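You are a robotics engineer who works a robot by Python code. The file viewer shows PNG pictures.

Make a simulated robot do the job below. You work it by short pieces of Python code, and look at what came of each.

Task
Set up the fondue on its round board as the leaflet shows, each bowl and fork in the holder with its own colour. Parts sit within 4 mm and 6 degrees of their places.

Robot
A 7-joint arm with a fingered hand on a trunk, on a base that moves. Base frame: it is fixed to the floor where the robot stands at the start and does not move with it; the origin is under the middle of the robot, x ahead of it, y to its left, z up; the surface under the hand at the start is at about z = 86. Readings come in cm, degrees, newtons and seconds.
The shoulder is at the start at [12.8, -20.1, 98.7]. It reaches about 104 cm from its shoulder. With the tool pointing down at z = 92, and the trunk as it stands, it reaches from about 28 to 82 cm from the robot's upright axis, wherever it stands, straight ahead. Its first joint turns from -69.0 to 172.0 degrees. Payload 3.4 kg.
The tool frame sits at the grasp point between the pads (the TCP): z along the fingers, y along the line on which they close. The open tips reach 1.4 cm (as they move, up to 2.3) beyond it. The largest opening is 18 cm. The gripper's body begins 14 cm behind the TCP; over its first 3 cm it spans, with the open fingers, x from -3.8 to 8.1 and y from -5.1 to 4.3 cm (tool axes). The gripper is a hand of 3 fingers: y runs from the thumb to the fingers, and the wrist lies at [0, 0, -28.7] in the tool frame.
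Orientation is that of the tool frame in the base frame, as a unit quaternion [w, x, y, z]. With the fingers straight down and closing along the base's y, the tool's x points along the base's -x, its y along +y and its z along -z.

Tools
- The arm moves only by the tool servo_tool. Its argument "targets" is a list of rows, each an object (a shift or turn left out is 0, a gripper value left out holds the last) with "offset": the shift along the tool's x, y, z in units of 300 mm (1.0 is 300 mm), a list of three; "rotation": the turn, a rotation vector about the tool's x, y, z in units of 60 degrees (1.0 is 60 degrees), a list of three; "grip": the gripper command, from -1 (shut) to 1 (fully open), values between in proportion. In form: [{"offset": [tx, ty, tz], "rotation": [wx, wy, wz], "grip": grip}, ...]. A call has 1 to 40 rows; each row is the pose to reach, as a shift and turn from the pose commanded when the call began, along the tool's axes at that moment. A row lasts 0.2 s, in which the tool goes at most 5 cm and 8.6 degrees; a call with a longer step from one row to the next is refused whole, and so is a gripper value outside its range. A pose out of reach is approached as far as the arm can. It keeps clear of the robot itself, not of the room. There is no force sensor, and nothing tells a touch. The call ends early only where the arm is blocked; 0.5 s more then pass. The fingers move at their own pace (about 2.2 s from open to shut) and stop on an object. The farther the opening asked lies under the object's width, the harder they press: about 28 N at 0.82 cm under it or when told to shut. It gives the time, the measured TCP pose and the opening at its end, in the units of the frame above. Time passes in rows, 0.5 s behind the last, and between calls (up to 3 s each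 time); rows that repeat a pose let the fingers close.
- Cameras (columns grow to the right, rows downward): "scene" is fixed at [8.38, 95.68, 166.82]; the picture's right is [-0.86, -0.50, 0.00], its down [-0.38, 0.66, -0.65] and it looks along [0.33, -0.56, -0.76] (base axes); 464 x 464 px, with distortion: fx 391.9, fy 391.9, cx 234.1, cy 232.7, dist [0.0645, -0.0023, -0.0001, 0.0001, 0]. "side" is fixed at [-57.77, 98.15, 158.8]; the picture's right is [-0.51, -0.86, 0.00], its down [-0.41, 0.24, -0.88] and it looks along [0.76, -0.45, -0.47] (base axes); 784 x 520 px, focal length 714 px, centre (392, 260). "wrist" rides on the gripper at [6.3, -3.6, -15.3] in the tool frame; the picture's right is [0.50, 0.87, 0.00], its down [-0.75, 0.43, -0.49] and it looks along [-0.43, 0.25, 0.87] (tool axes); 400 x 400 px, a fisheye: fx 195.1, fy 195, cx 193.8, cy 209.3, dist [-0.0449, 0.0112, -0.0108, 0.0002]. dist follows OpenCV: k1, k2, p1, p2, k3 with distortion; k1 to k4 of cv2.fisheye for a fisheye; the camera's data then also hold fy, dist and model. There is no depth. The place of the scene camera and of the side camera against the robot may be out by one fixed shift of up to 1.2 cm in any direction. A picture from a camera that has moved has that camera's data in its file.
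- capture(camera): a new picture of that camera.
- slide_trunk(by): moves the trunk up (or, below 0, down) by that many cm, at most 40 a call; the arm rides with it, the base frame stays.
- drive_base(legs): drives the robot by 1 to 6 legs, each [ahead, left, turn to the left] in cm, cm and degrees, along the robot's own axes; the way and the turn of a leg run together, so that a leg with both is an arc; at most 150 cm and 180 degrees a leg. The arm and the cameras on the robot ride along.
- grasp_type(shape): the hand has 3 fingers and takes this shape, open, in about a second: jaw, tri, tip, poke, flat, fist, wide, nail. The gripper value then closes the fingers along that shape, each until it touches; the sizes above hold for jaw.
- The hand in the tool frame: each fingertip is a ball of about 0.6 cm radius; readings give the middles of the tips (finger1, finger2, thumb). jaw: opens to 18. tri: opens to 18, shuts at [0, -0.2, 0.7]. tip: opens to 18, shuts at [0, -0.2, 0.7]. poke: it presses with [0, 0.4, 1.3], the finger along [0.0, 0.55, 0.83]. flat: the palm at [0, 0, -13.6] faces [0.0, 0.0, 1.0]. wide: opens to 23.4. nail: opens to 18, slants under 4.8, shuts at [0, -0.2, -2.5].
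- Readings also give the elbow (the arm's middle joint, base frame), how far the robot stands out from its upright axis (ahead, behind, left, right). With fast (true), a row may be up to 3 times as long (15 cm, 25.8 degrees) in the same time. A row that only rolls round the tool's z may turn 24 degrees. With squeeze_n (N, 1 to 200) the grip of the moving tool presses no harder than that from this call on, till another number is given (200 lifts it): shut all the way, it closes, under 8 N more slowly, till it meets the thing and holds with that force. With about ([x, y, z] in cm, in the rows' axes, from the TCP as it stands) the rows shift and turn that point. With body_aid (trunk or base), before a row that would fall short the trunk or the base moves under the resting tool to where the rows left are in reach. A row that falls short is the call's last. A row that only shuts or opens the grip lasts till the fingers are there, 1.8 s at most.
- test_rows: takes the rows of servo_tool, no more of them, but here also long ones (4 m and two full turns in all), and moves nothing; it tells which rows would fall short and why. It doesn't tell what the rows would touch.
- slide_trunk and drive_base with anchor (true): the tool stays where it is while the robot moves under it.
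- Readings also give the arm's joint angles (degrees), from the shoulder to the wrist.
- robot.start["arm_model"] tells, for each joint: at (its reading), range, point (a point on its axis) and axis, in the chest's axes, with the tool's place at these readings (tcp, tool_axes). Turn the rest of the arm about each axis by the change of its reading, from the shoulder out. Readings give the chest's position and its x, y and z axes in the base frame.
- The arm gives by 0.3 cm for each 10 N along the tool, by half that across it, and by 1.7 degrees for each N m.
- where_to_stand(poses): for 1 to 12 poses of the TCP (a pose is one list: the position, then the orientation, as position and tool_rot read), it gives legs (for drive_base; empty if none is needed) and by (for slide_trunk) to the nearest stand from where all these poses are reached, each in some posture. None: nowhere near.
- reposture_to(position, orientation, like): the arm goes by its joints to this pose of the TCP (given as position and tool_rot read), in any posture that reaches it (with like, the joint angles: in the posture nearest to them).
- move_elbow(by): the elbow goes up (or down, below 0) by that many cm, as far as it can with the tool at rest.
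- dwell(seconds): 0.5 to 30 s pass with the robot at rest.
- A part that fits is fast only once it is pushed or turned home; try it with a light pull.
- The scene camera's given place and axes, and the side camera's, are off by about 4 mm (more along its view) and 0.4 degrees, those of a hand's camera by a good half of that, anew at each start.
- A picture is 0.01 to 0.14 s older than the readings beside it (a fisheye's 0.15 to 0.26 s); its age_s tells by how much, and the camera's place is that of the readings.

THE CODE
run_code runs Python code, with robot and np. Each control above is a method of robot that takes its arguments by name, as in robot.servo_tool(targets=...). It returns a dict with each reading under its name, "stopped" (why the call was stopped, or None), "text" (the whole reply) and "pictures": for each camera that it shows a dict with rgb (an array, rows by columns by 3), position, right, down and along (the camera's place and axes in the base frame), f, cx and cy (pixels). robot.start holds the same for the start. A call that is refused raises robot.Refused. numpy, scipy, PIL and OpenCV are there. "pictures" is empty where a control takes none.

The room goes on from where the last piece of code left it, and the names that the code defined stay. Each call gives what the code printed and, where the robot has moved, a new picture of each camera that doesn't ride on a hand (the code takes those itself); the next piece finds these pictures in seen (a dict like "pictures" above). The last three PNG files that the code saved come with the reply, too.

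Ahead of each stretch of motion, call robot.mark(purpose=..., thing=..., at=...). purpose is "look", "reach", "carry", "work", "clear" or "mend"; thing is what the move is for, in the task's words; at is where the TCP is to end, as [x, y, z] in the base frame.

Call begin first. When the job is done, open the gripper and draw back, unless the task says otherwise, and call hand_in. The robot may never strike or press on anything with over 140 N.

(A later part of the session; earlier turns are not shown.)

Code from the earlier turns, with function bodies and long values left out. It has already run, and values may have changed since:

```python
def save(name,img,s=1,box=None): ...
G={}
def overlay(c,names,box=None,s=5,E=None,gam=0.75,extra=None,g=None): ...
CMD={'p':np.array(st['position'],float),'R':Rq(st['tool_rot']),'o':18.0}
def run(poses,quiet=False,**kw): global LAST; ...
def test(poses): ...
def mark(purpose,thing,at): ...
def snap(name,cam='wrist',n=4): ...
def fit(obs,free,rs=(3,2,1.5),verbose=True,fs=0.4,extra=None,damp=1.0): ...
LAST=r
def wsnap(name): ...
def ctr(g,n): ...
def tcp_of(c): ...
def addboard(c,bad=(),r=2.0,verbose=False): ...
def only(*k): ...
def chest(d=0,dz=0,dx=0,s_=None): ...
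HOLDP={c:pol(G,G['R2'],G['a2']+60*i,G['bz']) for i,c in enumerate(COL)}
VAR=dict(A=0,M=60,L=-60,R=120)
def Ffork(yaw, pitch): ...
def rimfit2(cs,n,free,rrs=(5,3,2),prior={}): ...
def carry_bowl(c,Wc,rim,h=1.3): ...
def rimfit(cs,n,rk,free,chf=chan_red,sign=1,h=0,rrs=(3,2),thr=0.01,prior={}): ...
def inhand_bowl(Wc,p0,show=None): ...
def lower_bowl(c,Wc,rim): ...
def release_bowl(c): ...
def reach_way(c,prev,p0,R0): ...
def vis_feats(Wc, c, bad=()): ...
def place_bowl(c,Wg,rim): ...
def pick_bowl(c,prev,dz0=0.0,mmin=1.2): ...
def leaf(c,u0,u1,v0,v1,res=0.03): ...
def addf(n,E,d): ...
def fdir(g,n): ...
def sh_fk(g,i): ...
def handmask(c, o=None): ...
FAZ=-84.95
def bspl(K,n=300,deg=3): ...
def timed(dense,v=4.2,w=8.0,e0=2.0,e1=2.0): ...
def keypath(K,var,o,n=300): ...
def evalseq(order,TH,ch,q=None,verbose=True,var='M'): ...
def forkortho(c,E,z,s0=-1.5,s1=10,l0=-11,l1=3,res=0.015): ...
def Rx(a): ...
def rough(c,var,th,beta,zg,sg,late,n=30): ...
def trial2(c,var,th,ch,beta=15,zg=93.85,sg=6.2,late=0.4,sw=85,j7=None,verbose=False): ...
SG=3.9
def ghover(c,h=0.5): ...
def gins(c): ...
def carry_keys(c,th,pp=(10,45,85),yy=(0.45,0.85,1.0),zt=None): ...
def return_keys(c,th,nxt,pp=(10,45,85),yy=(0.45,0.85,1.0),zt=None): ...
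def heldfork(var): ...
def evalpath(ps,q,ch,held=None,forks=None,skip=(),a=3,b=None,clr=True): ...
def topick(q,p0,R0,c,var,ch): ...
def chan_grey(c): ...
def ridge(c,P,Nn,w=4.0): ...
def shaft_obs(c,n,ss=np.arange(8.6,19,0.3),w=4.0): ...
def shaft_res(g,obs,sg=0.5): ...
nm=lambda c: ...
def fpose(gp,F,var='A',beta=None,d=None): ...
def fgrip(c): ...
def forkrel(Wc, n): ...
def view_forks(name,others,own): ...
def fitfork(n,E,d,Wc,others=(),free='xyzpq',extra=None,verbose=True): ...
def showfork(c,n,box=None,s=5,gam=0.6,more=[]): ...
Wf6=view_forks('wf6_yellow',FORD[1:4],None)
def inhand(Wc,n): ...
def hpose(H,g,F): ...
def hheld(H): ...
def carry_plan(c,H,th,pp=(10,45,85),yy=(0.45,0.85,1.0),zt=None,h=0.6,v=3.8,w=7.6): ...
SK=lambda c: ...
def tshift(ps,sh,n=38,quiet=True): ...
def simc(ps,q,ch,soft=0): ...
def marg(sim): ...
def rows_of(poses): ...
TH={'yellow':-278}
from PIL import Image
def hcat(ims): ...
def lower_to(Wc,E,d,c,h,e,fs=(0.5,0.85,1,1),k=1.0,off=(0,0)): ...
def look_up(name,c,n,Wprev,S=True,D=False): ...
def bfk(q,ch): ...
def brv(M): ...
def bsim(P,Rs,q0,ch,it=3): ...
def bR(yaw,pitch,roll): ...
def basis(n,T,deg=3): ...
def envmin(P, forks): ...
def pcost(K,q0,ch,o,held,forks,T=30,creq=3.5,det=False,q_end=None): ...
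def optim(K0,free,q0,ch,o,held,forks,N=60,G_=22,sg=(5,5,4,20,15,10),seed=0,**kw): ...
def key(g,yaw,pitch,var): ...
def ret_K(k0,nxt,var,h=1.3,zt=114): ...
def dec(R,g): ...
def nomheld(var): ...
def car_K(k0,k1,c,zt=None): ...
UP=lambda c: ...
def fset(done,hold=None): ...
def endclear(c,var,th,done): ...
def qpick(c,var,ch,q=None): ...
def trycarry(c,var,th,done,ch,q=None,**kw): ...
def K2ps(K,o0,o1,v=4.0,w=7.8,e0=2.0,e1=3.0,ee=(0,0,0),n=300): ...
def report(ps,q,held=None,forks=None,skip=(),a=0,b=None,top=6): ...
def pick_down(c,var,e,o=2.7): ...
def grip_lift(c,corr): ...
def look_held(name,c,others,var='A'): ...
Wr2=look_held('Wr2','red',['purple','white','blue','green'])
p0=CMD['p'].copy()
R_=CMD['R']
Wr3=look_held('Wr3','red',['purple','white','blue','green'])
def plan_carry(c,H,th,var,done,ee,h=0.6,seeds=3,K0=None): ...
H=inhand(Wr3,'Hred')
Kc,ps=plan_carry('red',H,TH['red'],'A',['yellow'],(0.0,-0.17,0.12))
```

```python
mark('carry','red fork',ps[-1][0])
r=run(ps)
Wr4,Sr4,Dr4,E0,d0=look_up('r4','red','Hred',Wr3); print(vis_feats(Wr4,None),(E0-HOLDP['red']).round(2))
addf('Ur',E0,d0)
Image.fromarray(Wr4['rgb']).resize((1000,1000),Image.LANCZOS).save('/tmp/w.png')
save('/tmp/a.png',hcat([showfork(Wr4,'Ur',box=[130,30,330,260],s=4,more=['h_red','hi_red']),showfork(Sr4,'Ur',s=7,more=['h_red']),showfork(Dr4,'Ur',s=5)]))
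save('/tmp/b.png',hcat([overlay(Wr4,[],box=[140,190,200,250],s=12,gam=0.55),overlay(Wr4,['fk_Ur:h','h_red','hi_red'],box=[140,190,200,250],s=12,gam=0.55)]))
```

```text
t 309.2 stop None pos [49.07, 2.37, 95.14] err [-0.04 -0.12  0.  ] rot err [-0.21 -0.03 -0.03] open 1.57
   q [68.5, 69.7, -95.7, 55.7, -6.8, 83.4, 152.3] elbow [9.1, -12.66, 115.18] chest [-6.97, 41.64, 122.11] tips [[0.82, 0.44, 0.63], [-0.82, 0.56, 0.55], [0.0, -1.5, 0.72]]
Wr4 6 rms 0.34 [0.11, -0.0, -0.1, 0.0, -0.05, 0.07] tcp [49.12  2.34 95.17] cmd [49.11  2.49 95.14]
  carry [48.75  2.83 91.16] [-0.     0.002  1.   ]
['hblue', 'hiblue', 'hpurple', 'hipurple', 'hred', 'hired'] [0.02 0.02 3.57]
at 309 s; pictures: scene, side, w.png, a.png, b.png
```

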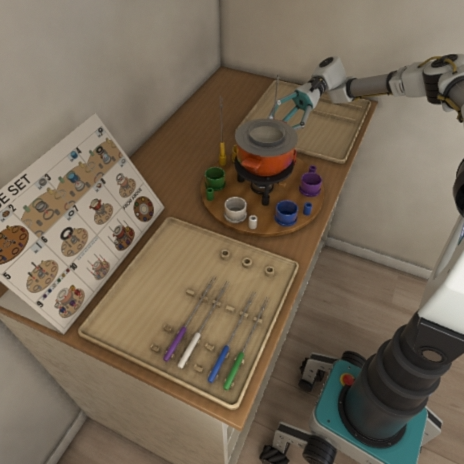

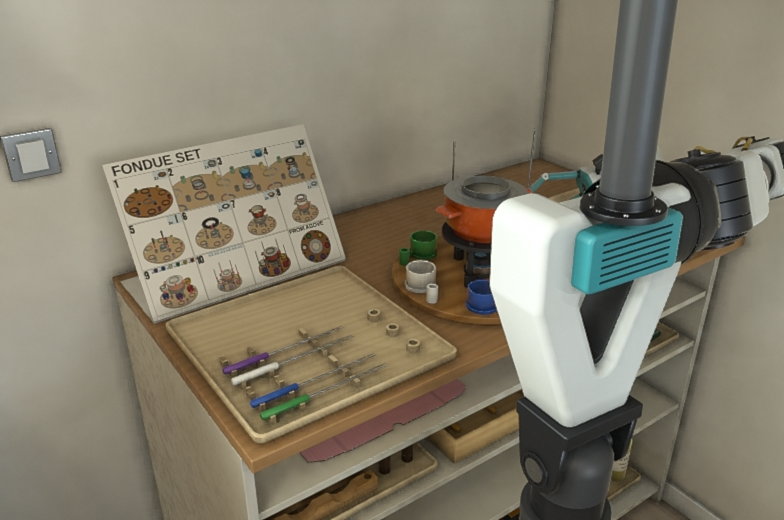

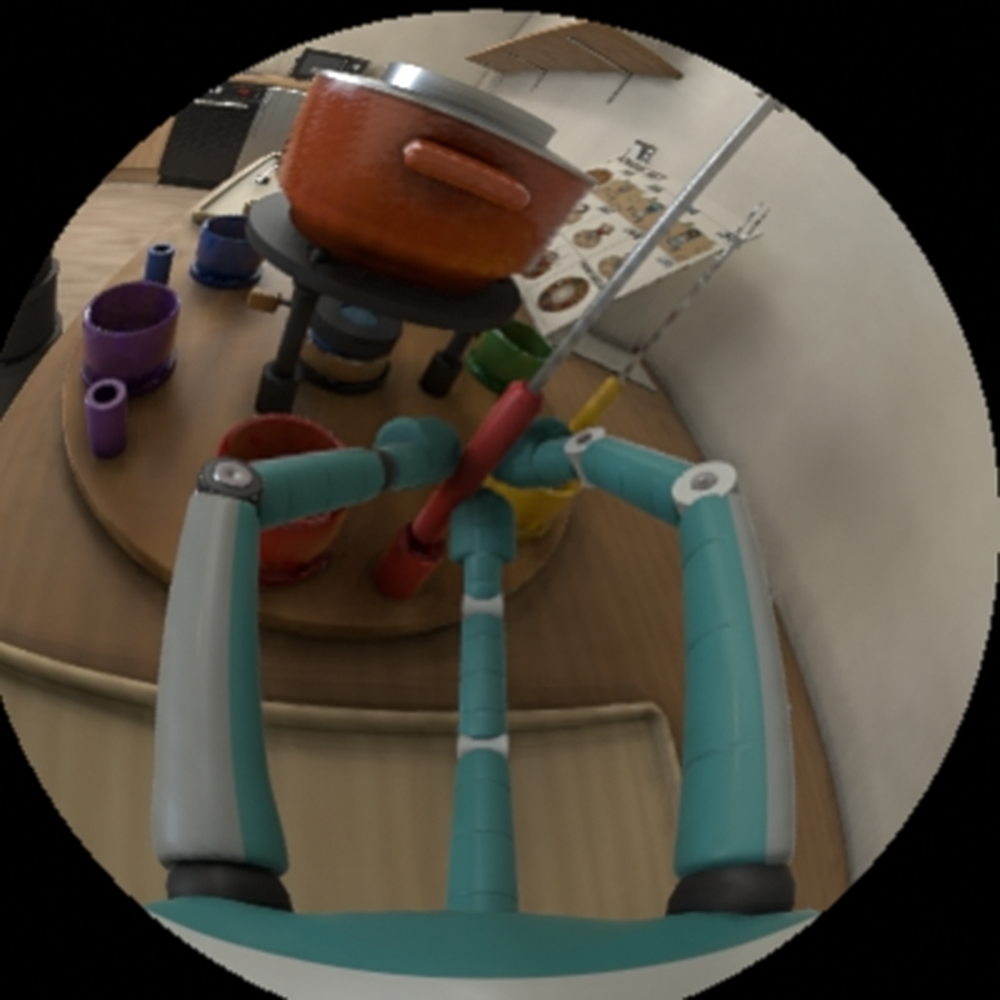

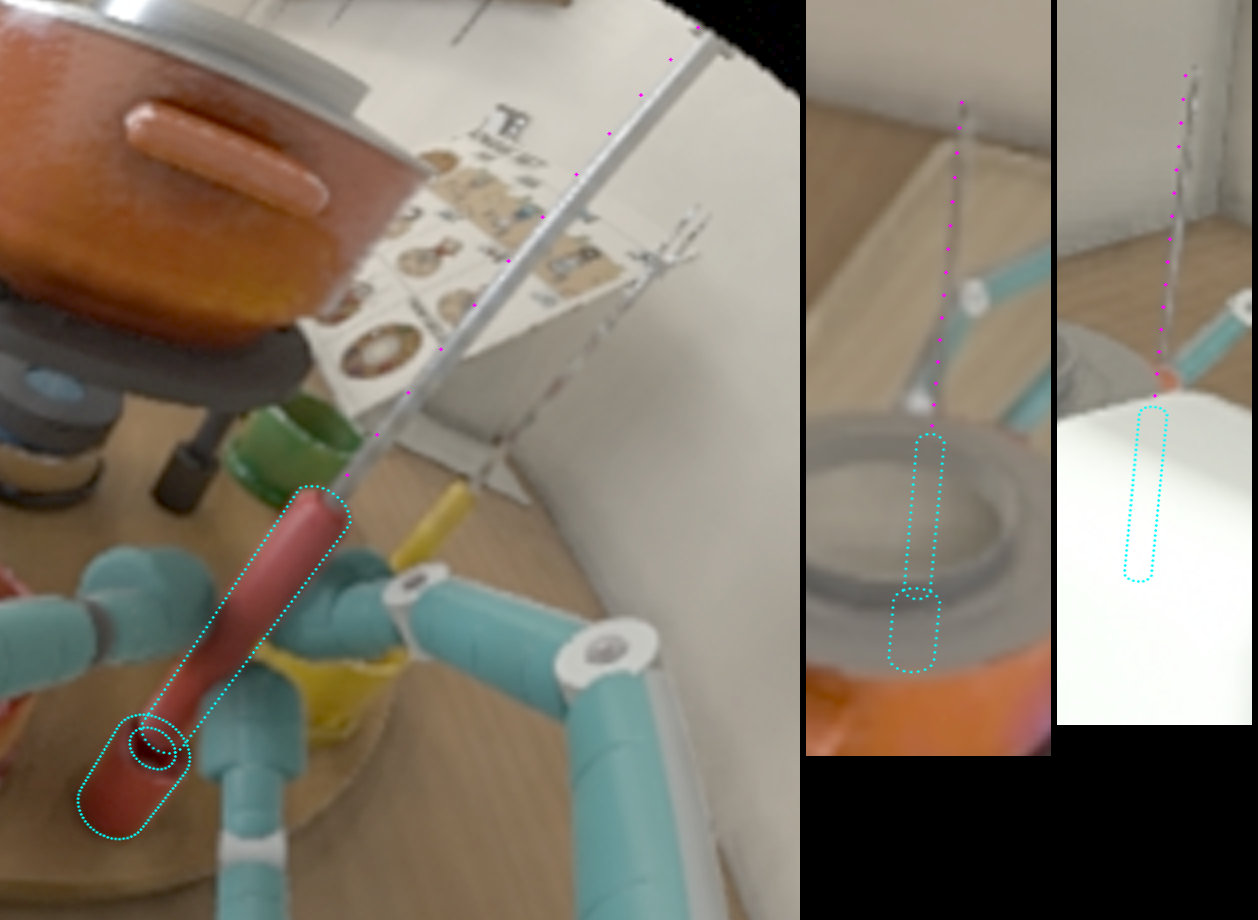

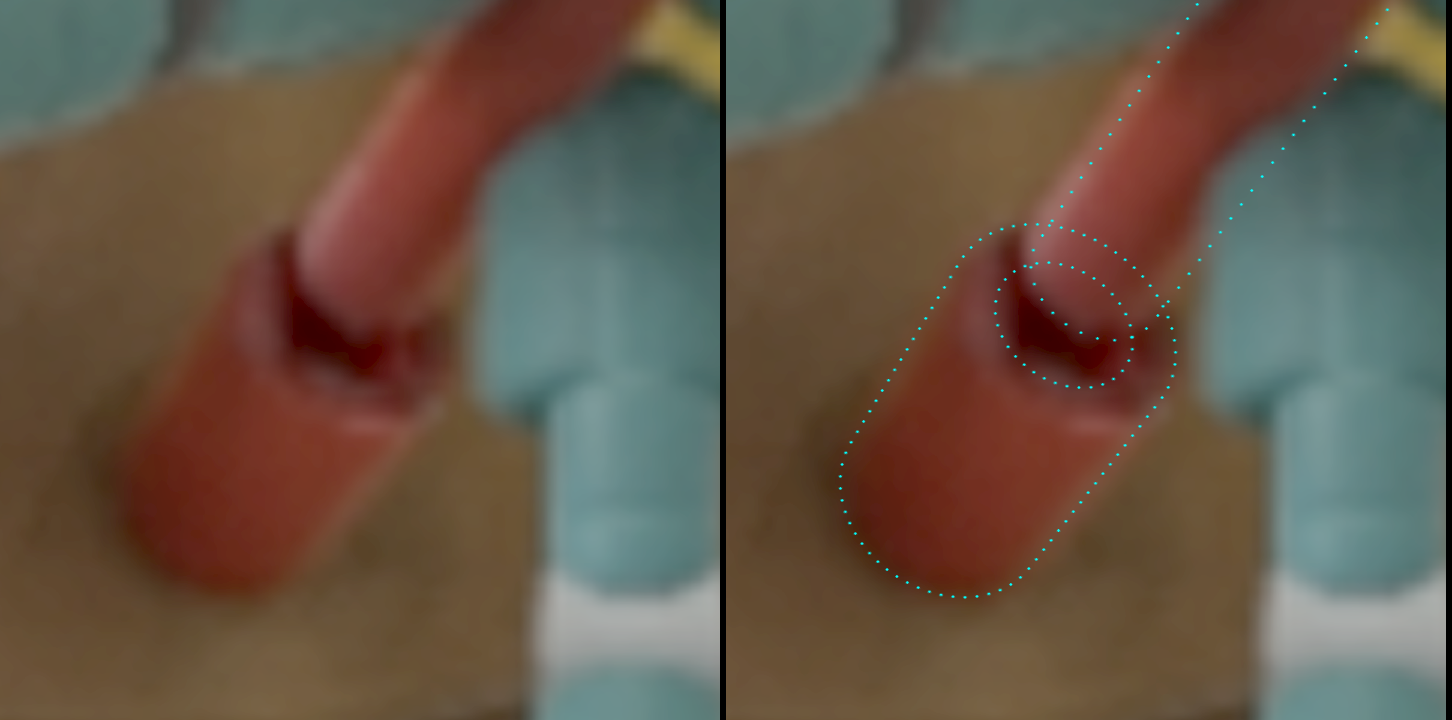

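```python
def fit_up(n,E0,d0,Wc,hv=(),sv=(),pr=0.15):
    addf(n,E0,d0); Wm=handmask(Wc); cs=[Wm]+list(hv); gp0=E0+d0*SG
    for it,rs in enumerate(((3,),(2,),(1.5,))):
        so=[shaft_obs(c,n,w=(7 if it==0 else 4.5) if c['kind']=='W' else 2.5) for c in cs]+[shaft_obs(c,n,ss=np.arange(s0,19,0.3),w=2.5) for c,s0 in sv]
        fit([(c,[f'fk_{n}:h']) for c in cs],[n+k for k in 'xyzpq'],rs=rs,extra=lambda g:np.r_[shaft_res(g,so),(ctr(g,n)+fdir(g,n)*SG-gp0)/pr],verbose=it==2)
    E,d=ctr(G,n),fdir(G,n); print('  end',E.round(2),'dir',d.round(3),[len(s[2]) for s in so]); forkrel(Wc,n); return E,d
E,d=fit_up('Ur',E0,d0,Wr4,sv=[(Sr4,13),(Dr4,11)]); print((E-HOLDP['red']).round(2))
save('/tmp/a.png',hcat([showfork(Wr4,'Ur',box=[130,30,330,260],s=4,more=['h_red','hi_red']),showfork(Sr4,'Ur',s=7,more=['h_red']),showfork(Dr4,'Ur',s=7)]))
save('/tmp/b.png',hcat([overlay(Wr4,[],box=[140,190,200,250],s=12,gam=0.55),overlay(Wr4,['fk_Ur:h','h_red','hi_red'],box=[140,190,200,250],s=12,gam=0.55)]))
```

```text
Urx 48.71±0.04; Ury 2.98±0.07; Urz 91.13±0.06; Urp -0.01±0.03; Urq -0.34±0.05
med px [0.31]
  end [48.71  2.98 91.13] dir [ 0.001 -0.032  0.999] [35, 2, 19]
  s 3.81 lateral(right of fork) 0.52 deep 0.31 beta 19.2 yaw 0.5
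[-0.02  0.17  3.53]
at 309 s; pictures: a.png, b.png
```

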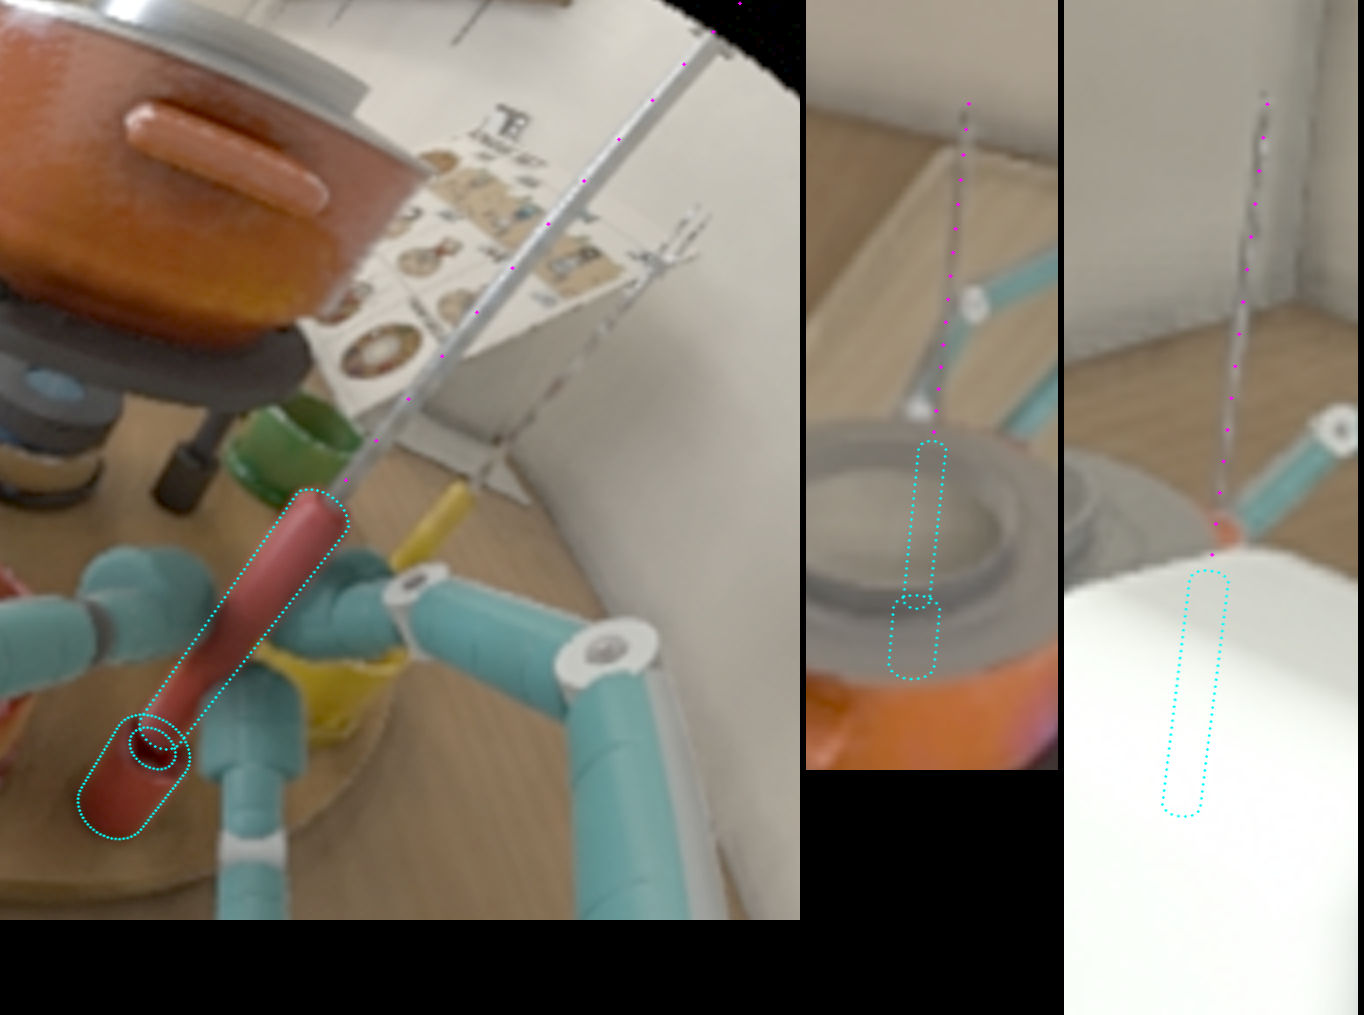

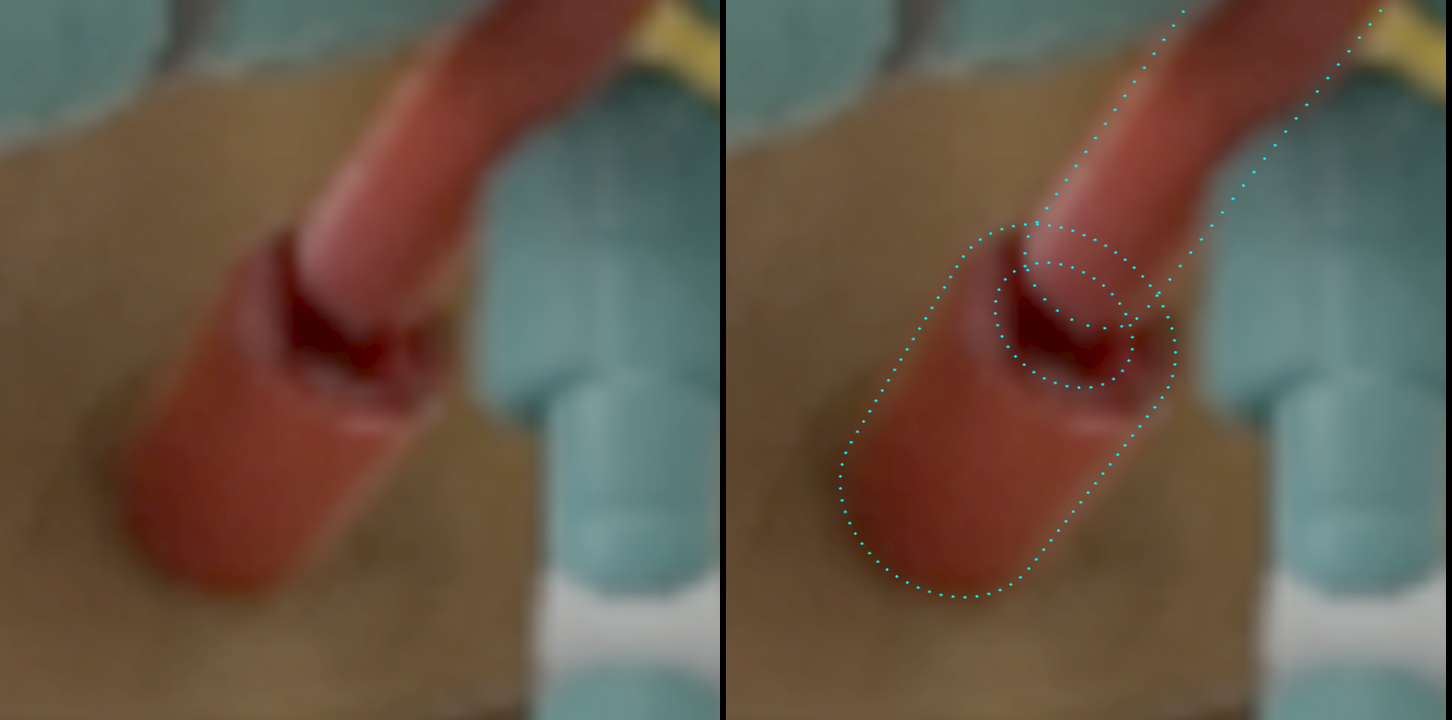

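```python
ps=lower_to(Wr4,E,d,'red',0.15,(0.0,-0.17,0.12),k=0.9)
r=run(ps)
Wr5,Sr5,Dr5,E0,d0=look_up('r5','red','Ur',Wr4)
E,d=fit_up('Ur',E0,d0,Wr5,sv=[(Sr5,13),(Dr5,11)],pr=0.1); print((E-HOLDP['red']).round(2))
save('/tmp/a.png',hcat([showfork(Wr5,'Ur',box=[130,30,330,260],s=4,more=['h_red','hi_red']),showfork(Sr5,'Ur',s=7,more=['h_red']),showfork(Dr5,'Ur',s=7)]))
save('/tmp/b.png',hcat([overlay(Wr5,[],box=[140,190,200,250],s=12,gam=0.55),overlay(Wr5,['fk_Ur:h','h_red','hi_red'],box=[140,190,200,250],s=12,gam=0.55)]))
```

```text
move [ 0.03 -0.03 -0.4 ]
t 310.1 stop None pos [49.21, 2.24, 94.92] err [ 0.07 -0.22  0.18] rot err [ 0.07 -0.15 -0.26] open 1.57
   q [69.1, 69.9, -95.8, 56.0, -8.2, 82.5, 152.4] elbow [9.12, -12.61, 115.27] chest [-6.95, 41.65, 122.11] tips [[0.82, 0.44, 0.63], [-0.82, 0.56, 0.55], [0.0, -1.5, 0.72]]
Wr5 5 rms 0.31 [-0.05, 0.03, -0.06, -0.0, 0.01, -0.07] tcp [49.12  2.26 94.92] cmd [49.14  2.46 94.74]
  carry [48.71  2.8  90.87] [-0.    -0.007  1.   ]
Urx 48.72±0.04; Ury 2.83±0.06; Urz 90.86±0.05; Urp -0.03±0.03; Urq 0.05±0.05
med px [0.28]
  end [48.72  2.83 90.86] dir [ 0.002 -0.002  1.   ] [35, 6, 20]
  s 3.82 lateral(right of fork) 0.51 deep 0.25 beta 18.9 yaw 0.6
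[-0.01  0.02  3.27]
at 310 s; pictures: scene, side, a.png, b.png
```

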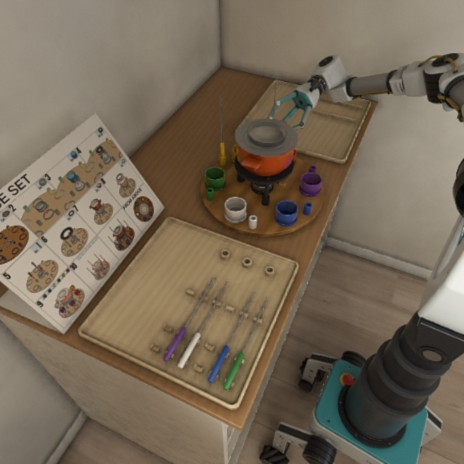

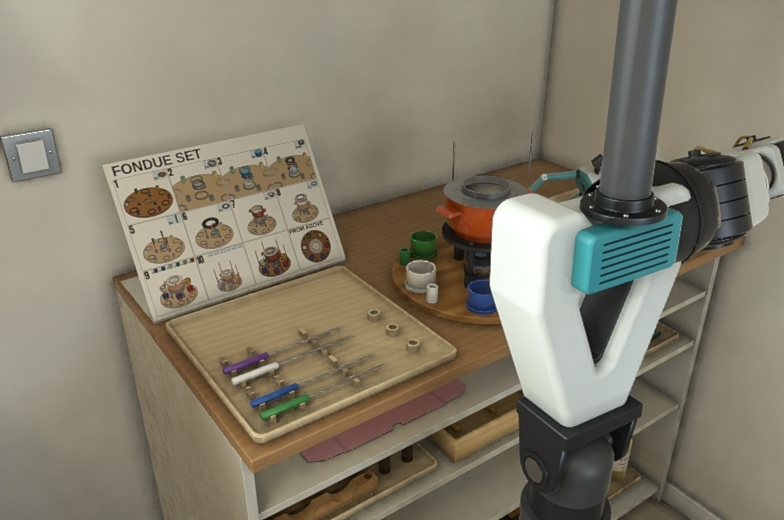

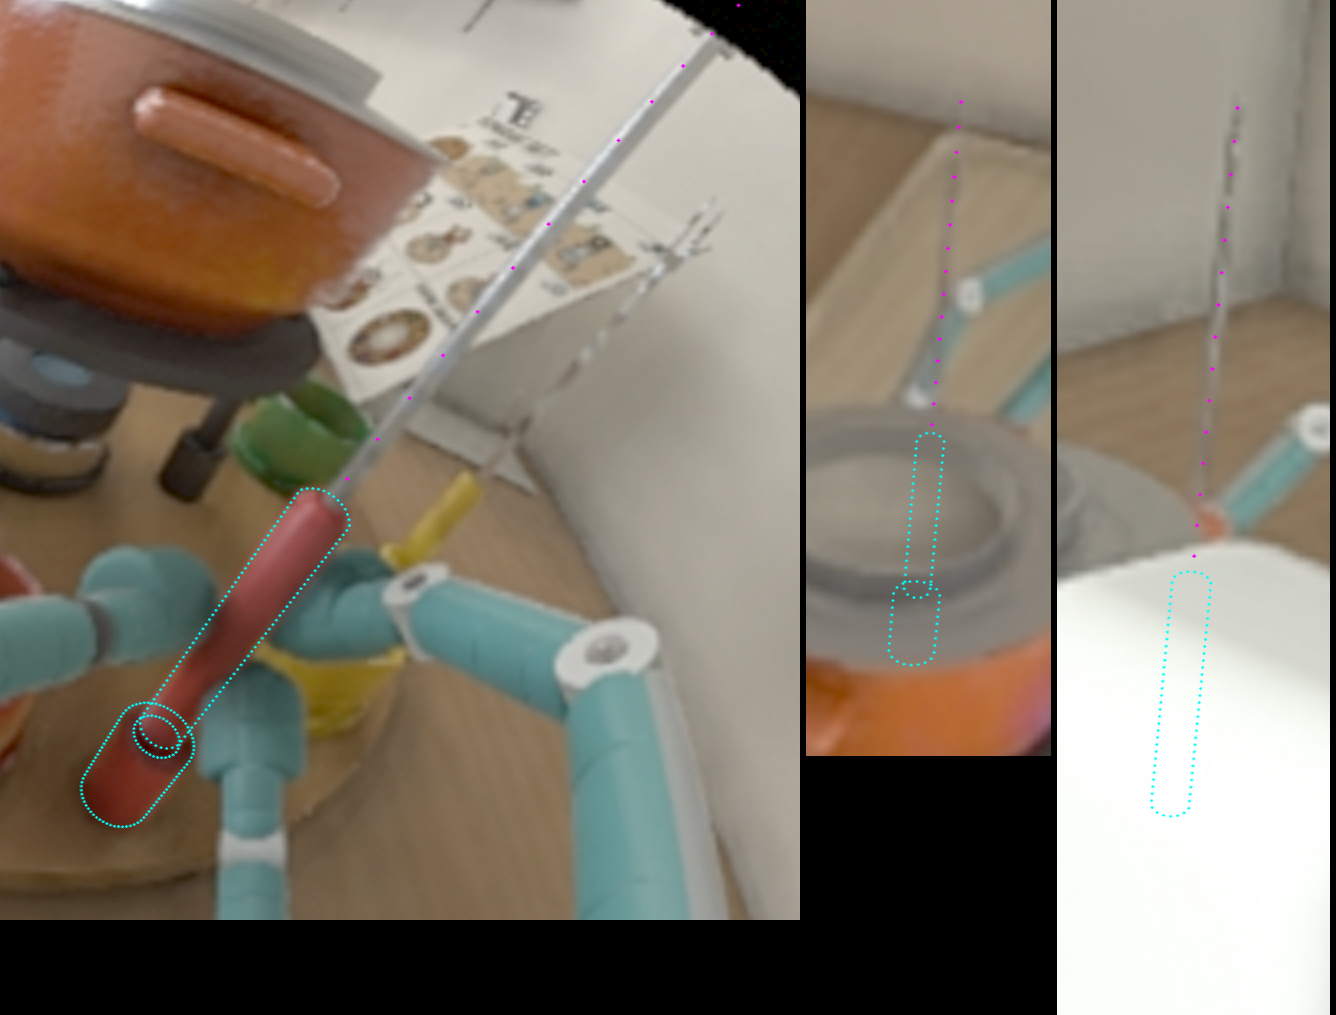

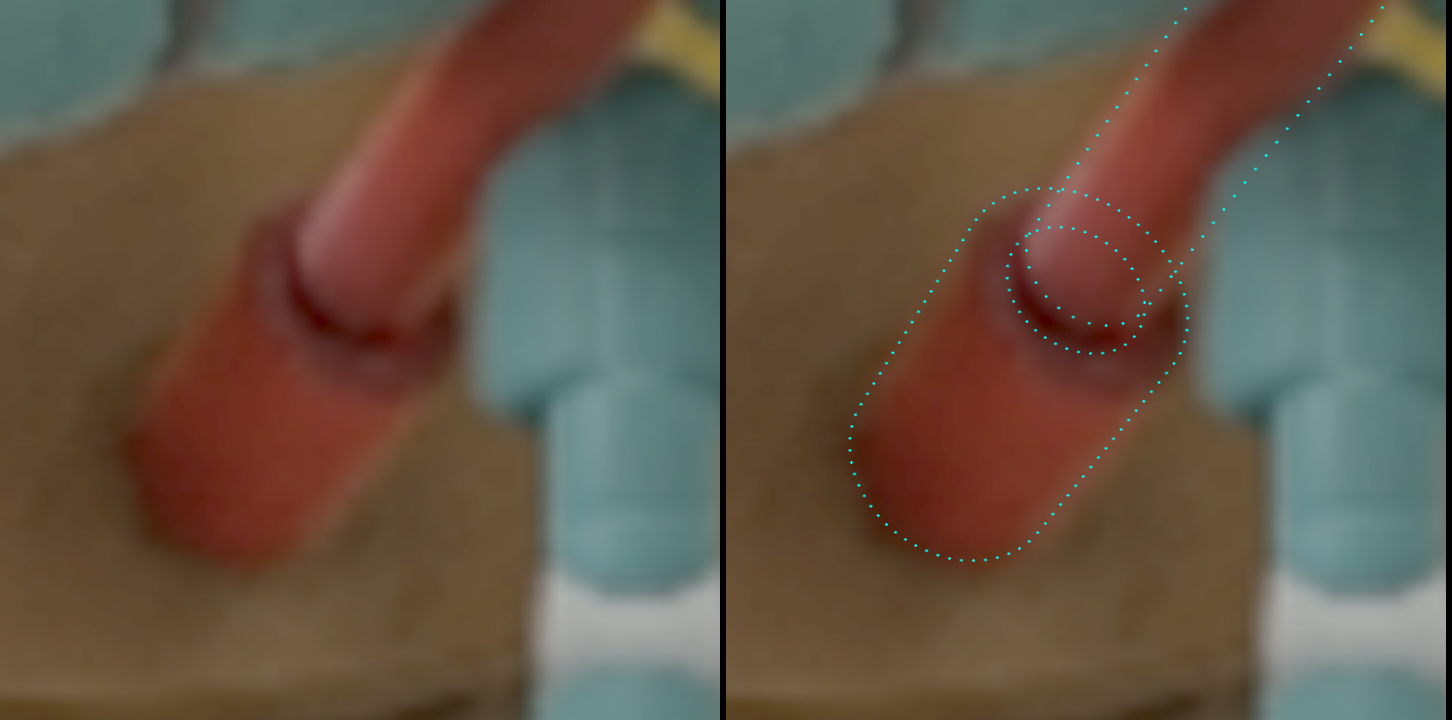

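```python
p0=CMD['p'].copy(); R_=CMD['R']
r=run([(p0+[0,0,-z],R_,0.0) for z in (0.2,0.45,0.7,0.9)])
Wr6,Sr6,Dr6,E0,d0=look_up('r6','red','Ur',Wr5)
addf('Ur',E0,d0)
save('/tmp/a.png',hcat([showfork(Wr6,'Ur',box=[130,30,330,260],s=4,more=['h_red','hi_red']),showfork(Sr6,'Ur',s=7,more=['h_red']),showfork(Dr6,'Ur',s=7)]))
save('/tmp/b.png',hcat([overlay(Wr6,[],box=[140,190,200,250],s=12,gam=0.55),overlay(Wr6,['fk_Ur:h','h_red','hi_red'],box=[140,190,200,250],s=12,gam=0.55)]))
```

```text
t 311.1 stop None pos [49.01, 2.37, 93.97] err [-0.13 -0.09  0.13] rot err [ 0.07 -0.15 -0.26] open 1.57
   q [68.0, 69.5, -95.8, 55.5, -7.7, 82.5, 151.4] elbow [9.4, -12.37, 114.9] chest [-6.96, 41.64, 122.11] tips [[0.82, 0.44, 0.63], [-0.82, 0.56, 0.55], [0.0, -1.5, 0.72]]
Wr6 3 rms 0.09 [-0.02, 0.02, 0.03, -0.03, 0.01, -0.02] tcp [49.01  2.4  94.07] cmd [49.14  2.46 93.84]
  carry [48.62  2.97 90.02] [ 0.001 -0.002  1.   ]
at 311 s; pictures: scene, side, a.png, b.png
```

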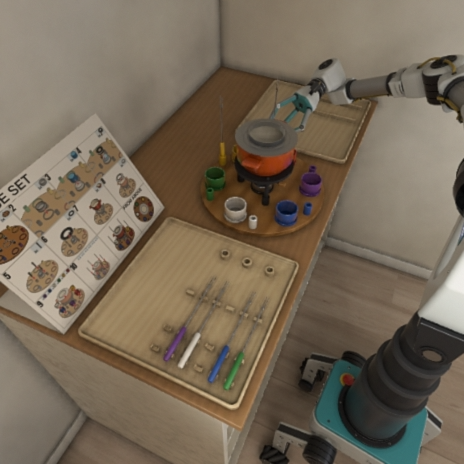

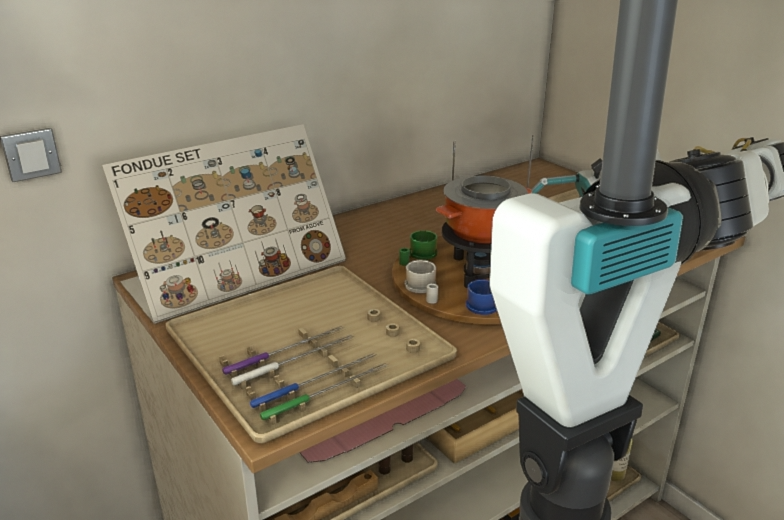

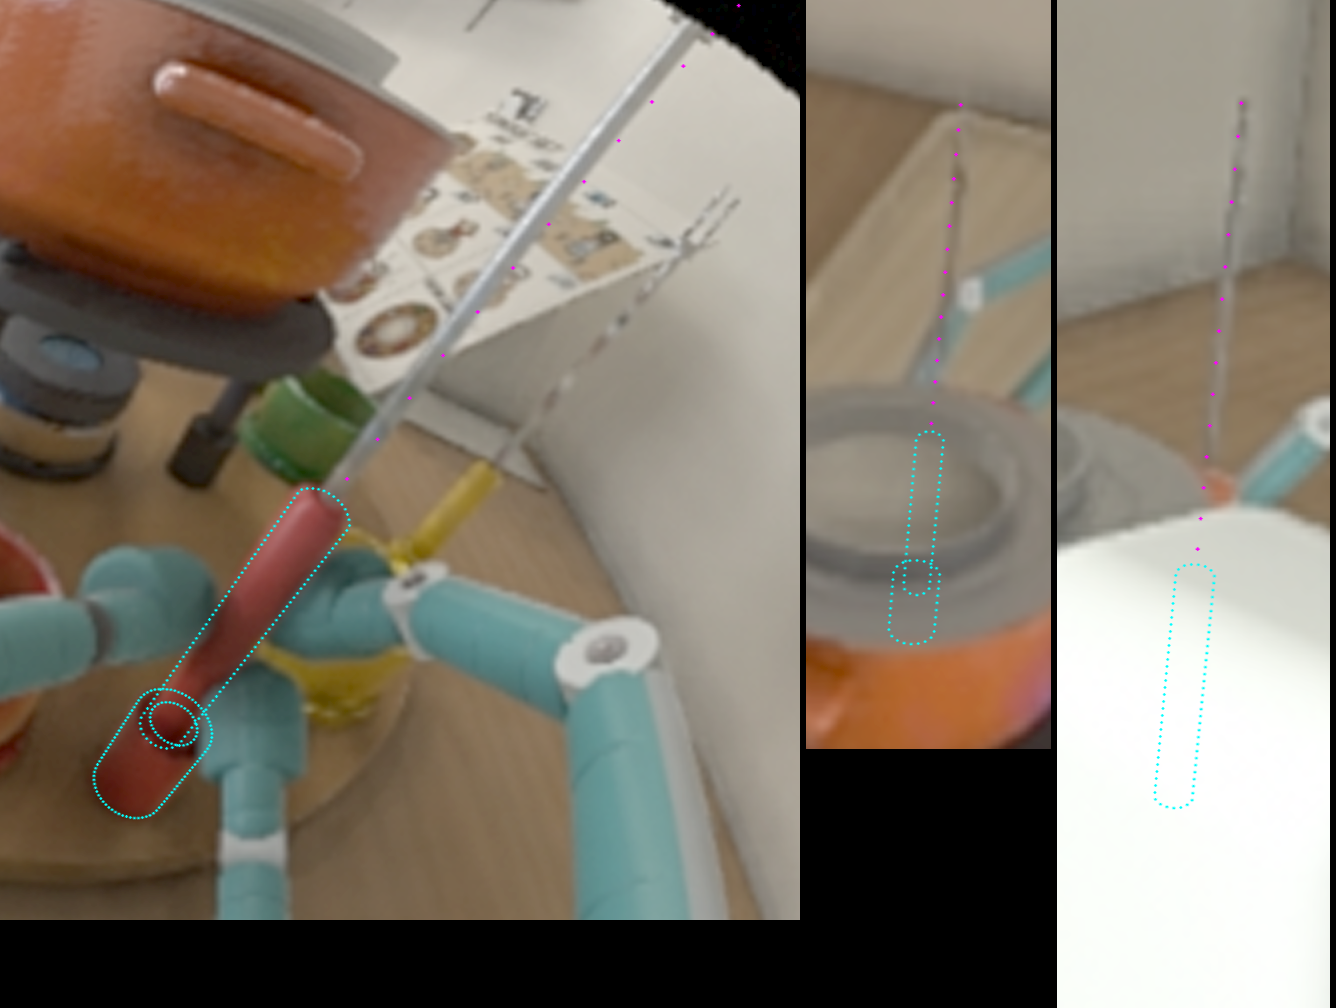

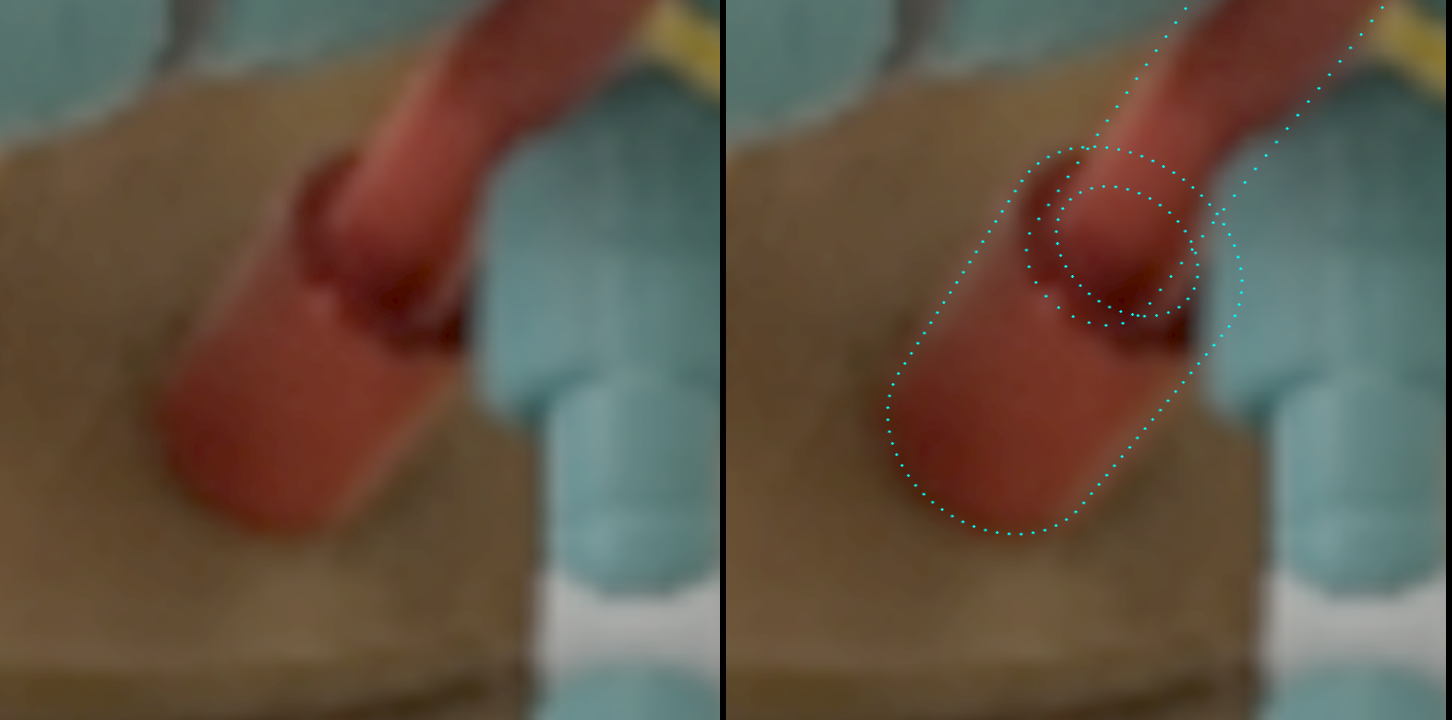

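```python
E,d=fit_up('Ur',E0,d0,Wr6,sv=[(Sr6,13),(Dr6,11)],pr=0.1); print((E-HOLDP['red']).round(2),'grip point off',(E+d*SG-HOLDP['red']).round(2))
save('/tmp/a.png',hcat([showfork(Wr6,'Ur',box=[130,30,330,260],s=4,more=['h_red','hi_red']),showfork(Sr6,'Ur',s=7,more=['h_red']),showfork(Dr6,'Ur',s=7)]))
```

```text
Urx 48.70±0.04; Ury 2.91±0.07; Urz 90.03±0.05; Urp 0.24±0.03; Urq 0.09±0.05
med px [0.3]
  end [48.7   2.91 90.03] dir [-0.023  0.007  1.   ] [35, 4, 21]
  s 3.79 lateral(right of fork) 0.52 deep 0.27 beta 18.7 yaw -1.0
[-0.03  0.1   2.44] grip point off [-0.12  0.13  6.34]
at 311 s; pictures: a.png
```

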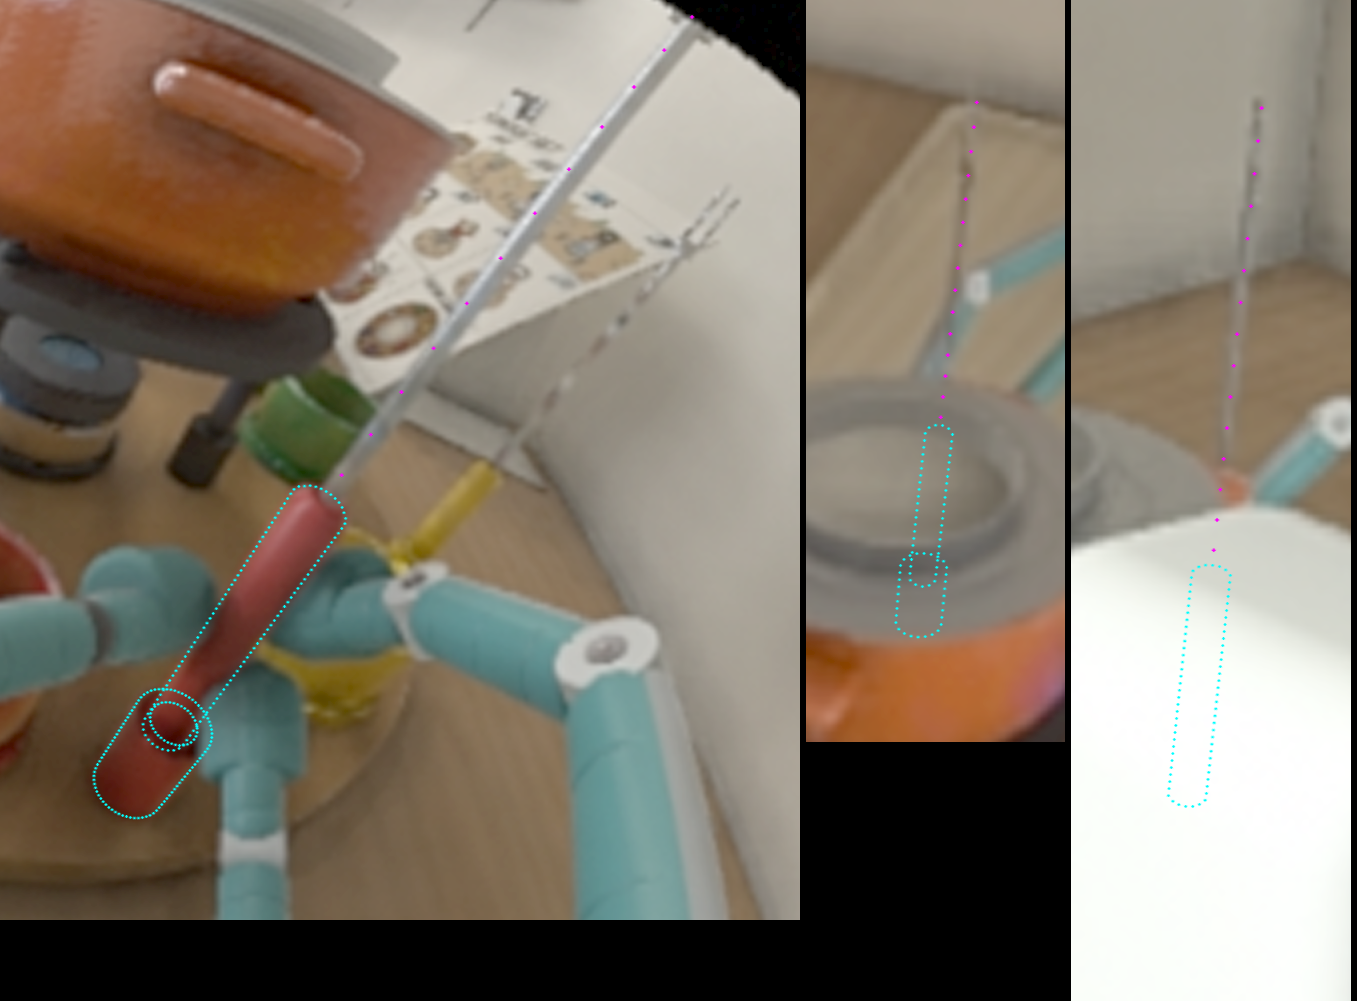

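```python
def finish_insert(c,corr,dz,th):
    p0=CMD['p'].copy(); R_=CMD['R']; cr=np.array([*corr,0.])
    ps=[(p0+cr*min(1,f*2)+[0,0,-dz*f],R_,0.0) for f in (0.3,0.65,0.9,1.0)]
    mark('carry',c+' fork',ps[-1][0]); r=run(ps)
    assert r['position'][2]-CMD['p'][2]<0.33
    p0=CMD['p'].copy(); ps=[(p0,R_,2.0),(p0+[0,0,0.2],R_,2.45)]
    mark('clear',c+' fork',ps[-1][0]); return run(ps)
def show_done(name,c):
    Wc=wsnap('W'+name); Sc=snap('S'+name,'scene'); Dc=snap('D'+name,'side'); n='U'+c; addboard(Wc,only(*vis_feats(Wc,None)),r=2.5)
    addf(n,HOLDP[c],[0,0,1])
    save('/tmp/a.png',hcat([showfork(Wc,n,box=[110,20,340,280],s=4,more=['h_'+c]),showfork(Sc,n,s=7,more=['h_'+c]),showfork(Dc,n,s=7,more=['h_'+c])])); return Wc,Sc,Dc
r=finish_insert('red',(0.1,-0.1),1.05,TH['red'])
Wr7,Sr7,Dr7=show_done('r7','red')
```

```text
t 312.3 stop None pos [49.11, 2.12, 92.88] err [-0.13 -0.24  0.09] rot err [ 0.07 -0.15 -0.26] open 1.6
   q [67.1, 68.3, -96.0, 53.7, -7.2, 83.0, 150.3] elbow [9.83, -11.95, 114.34] chest [-6.98, 41.65, 122.11] tips [[0.82, 0.44, 0.63], [-0.82, 0.56, 0.55], [0.0, -1.5, 0.72]]
t 313.6 stop None pos [49.25, 2.28, 92.92] err [ 0.01 -0.08 -0.07] rot err [ 0.07 -0.15 -0.26] open 2.54
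   q [67.2, 68.3, -95.9, 53.7, -7.3, 82.9, 150.4] elbow [9.83, -12.16, 114.56] chest [-6.97, 41.65, 122.11] tips [[1.47, 0.78, 0.63], [-1.47, 0.95, 0.73], [0.06, -1.94, 0.7]]
Wr7 3 rms 0.56 [0.01, 0.01, -0.06, 0.0, 0.01, 0.05] tcp [49.21  2.31 93.06] cmd [49.24  2.36 92.99]
at 314 s; pictures: scene, side, a.png
```

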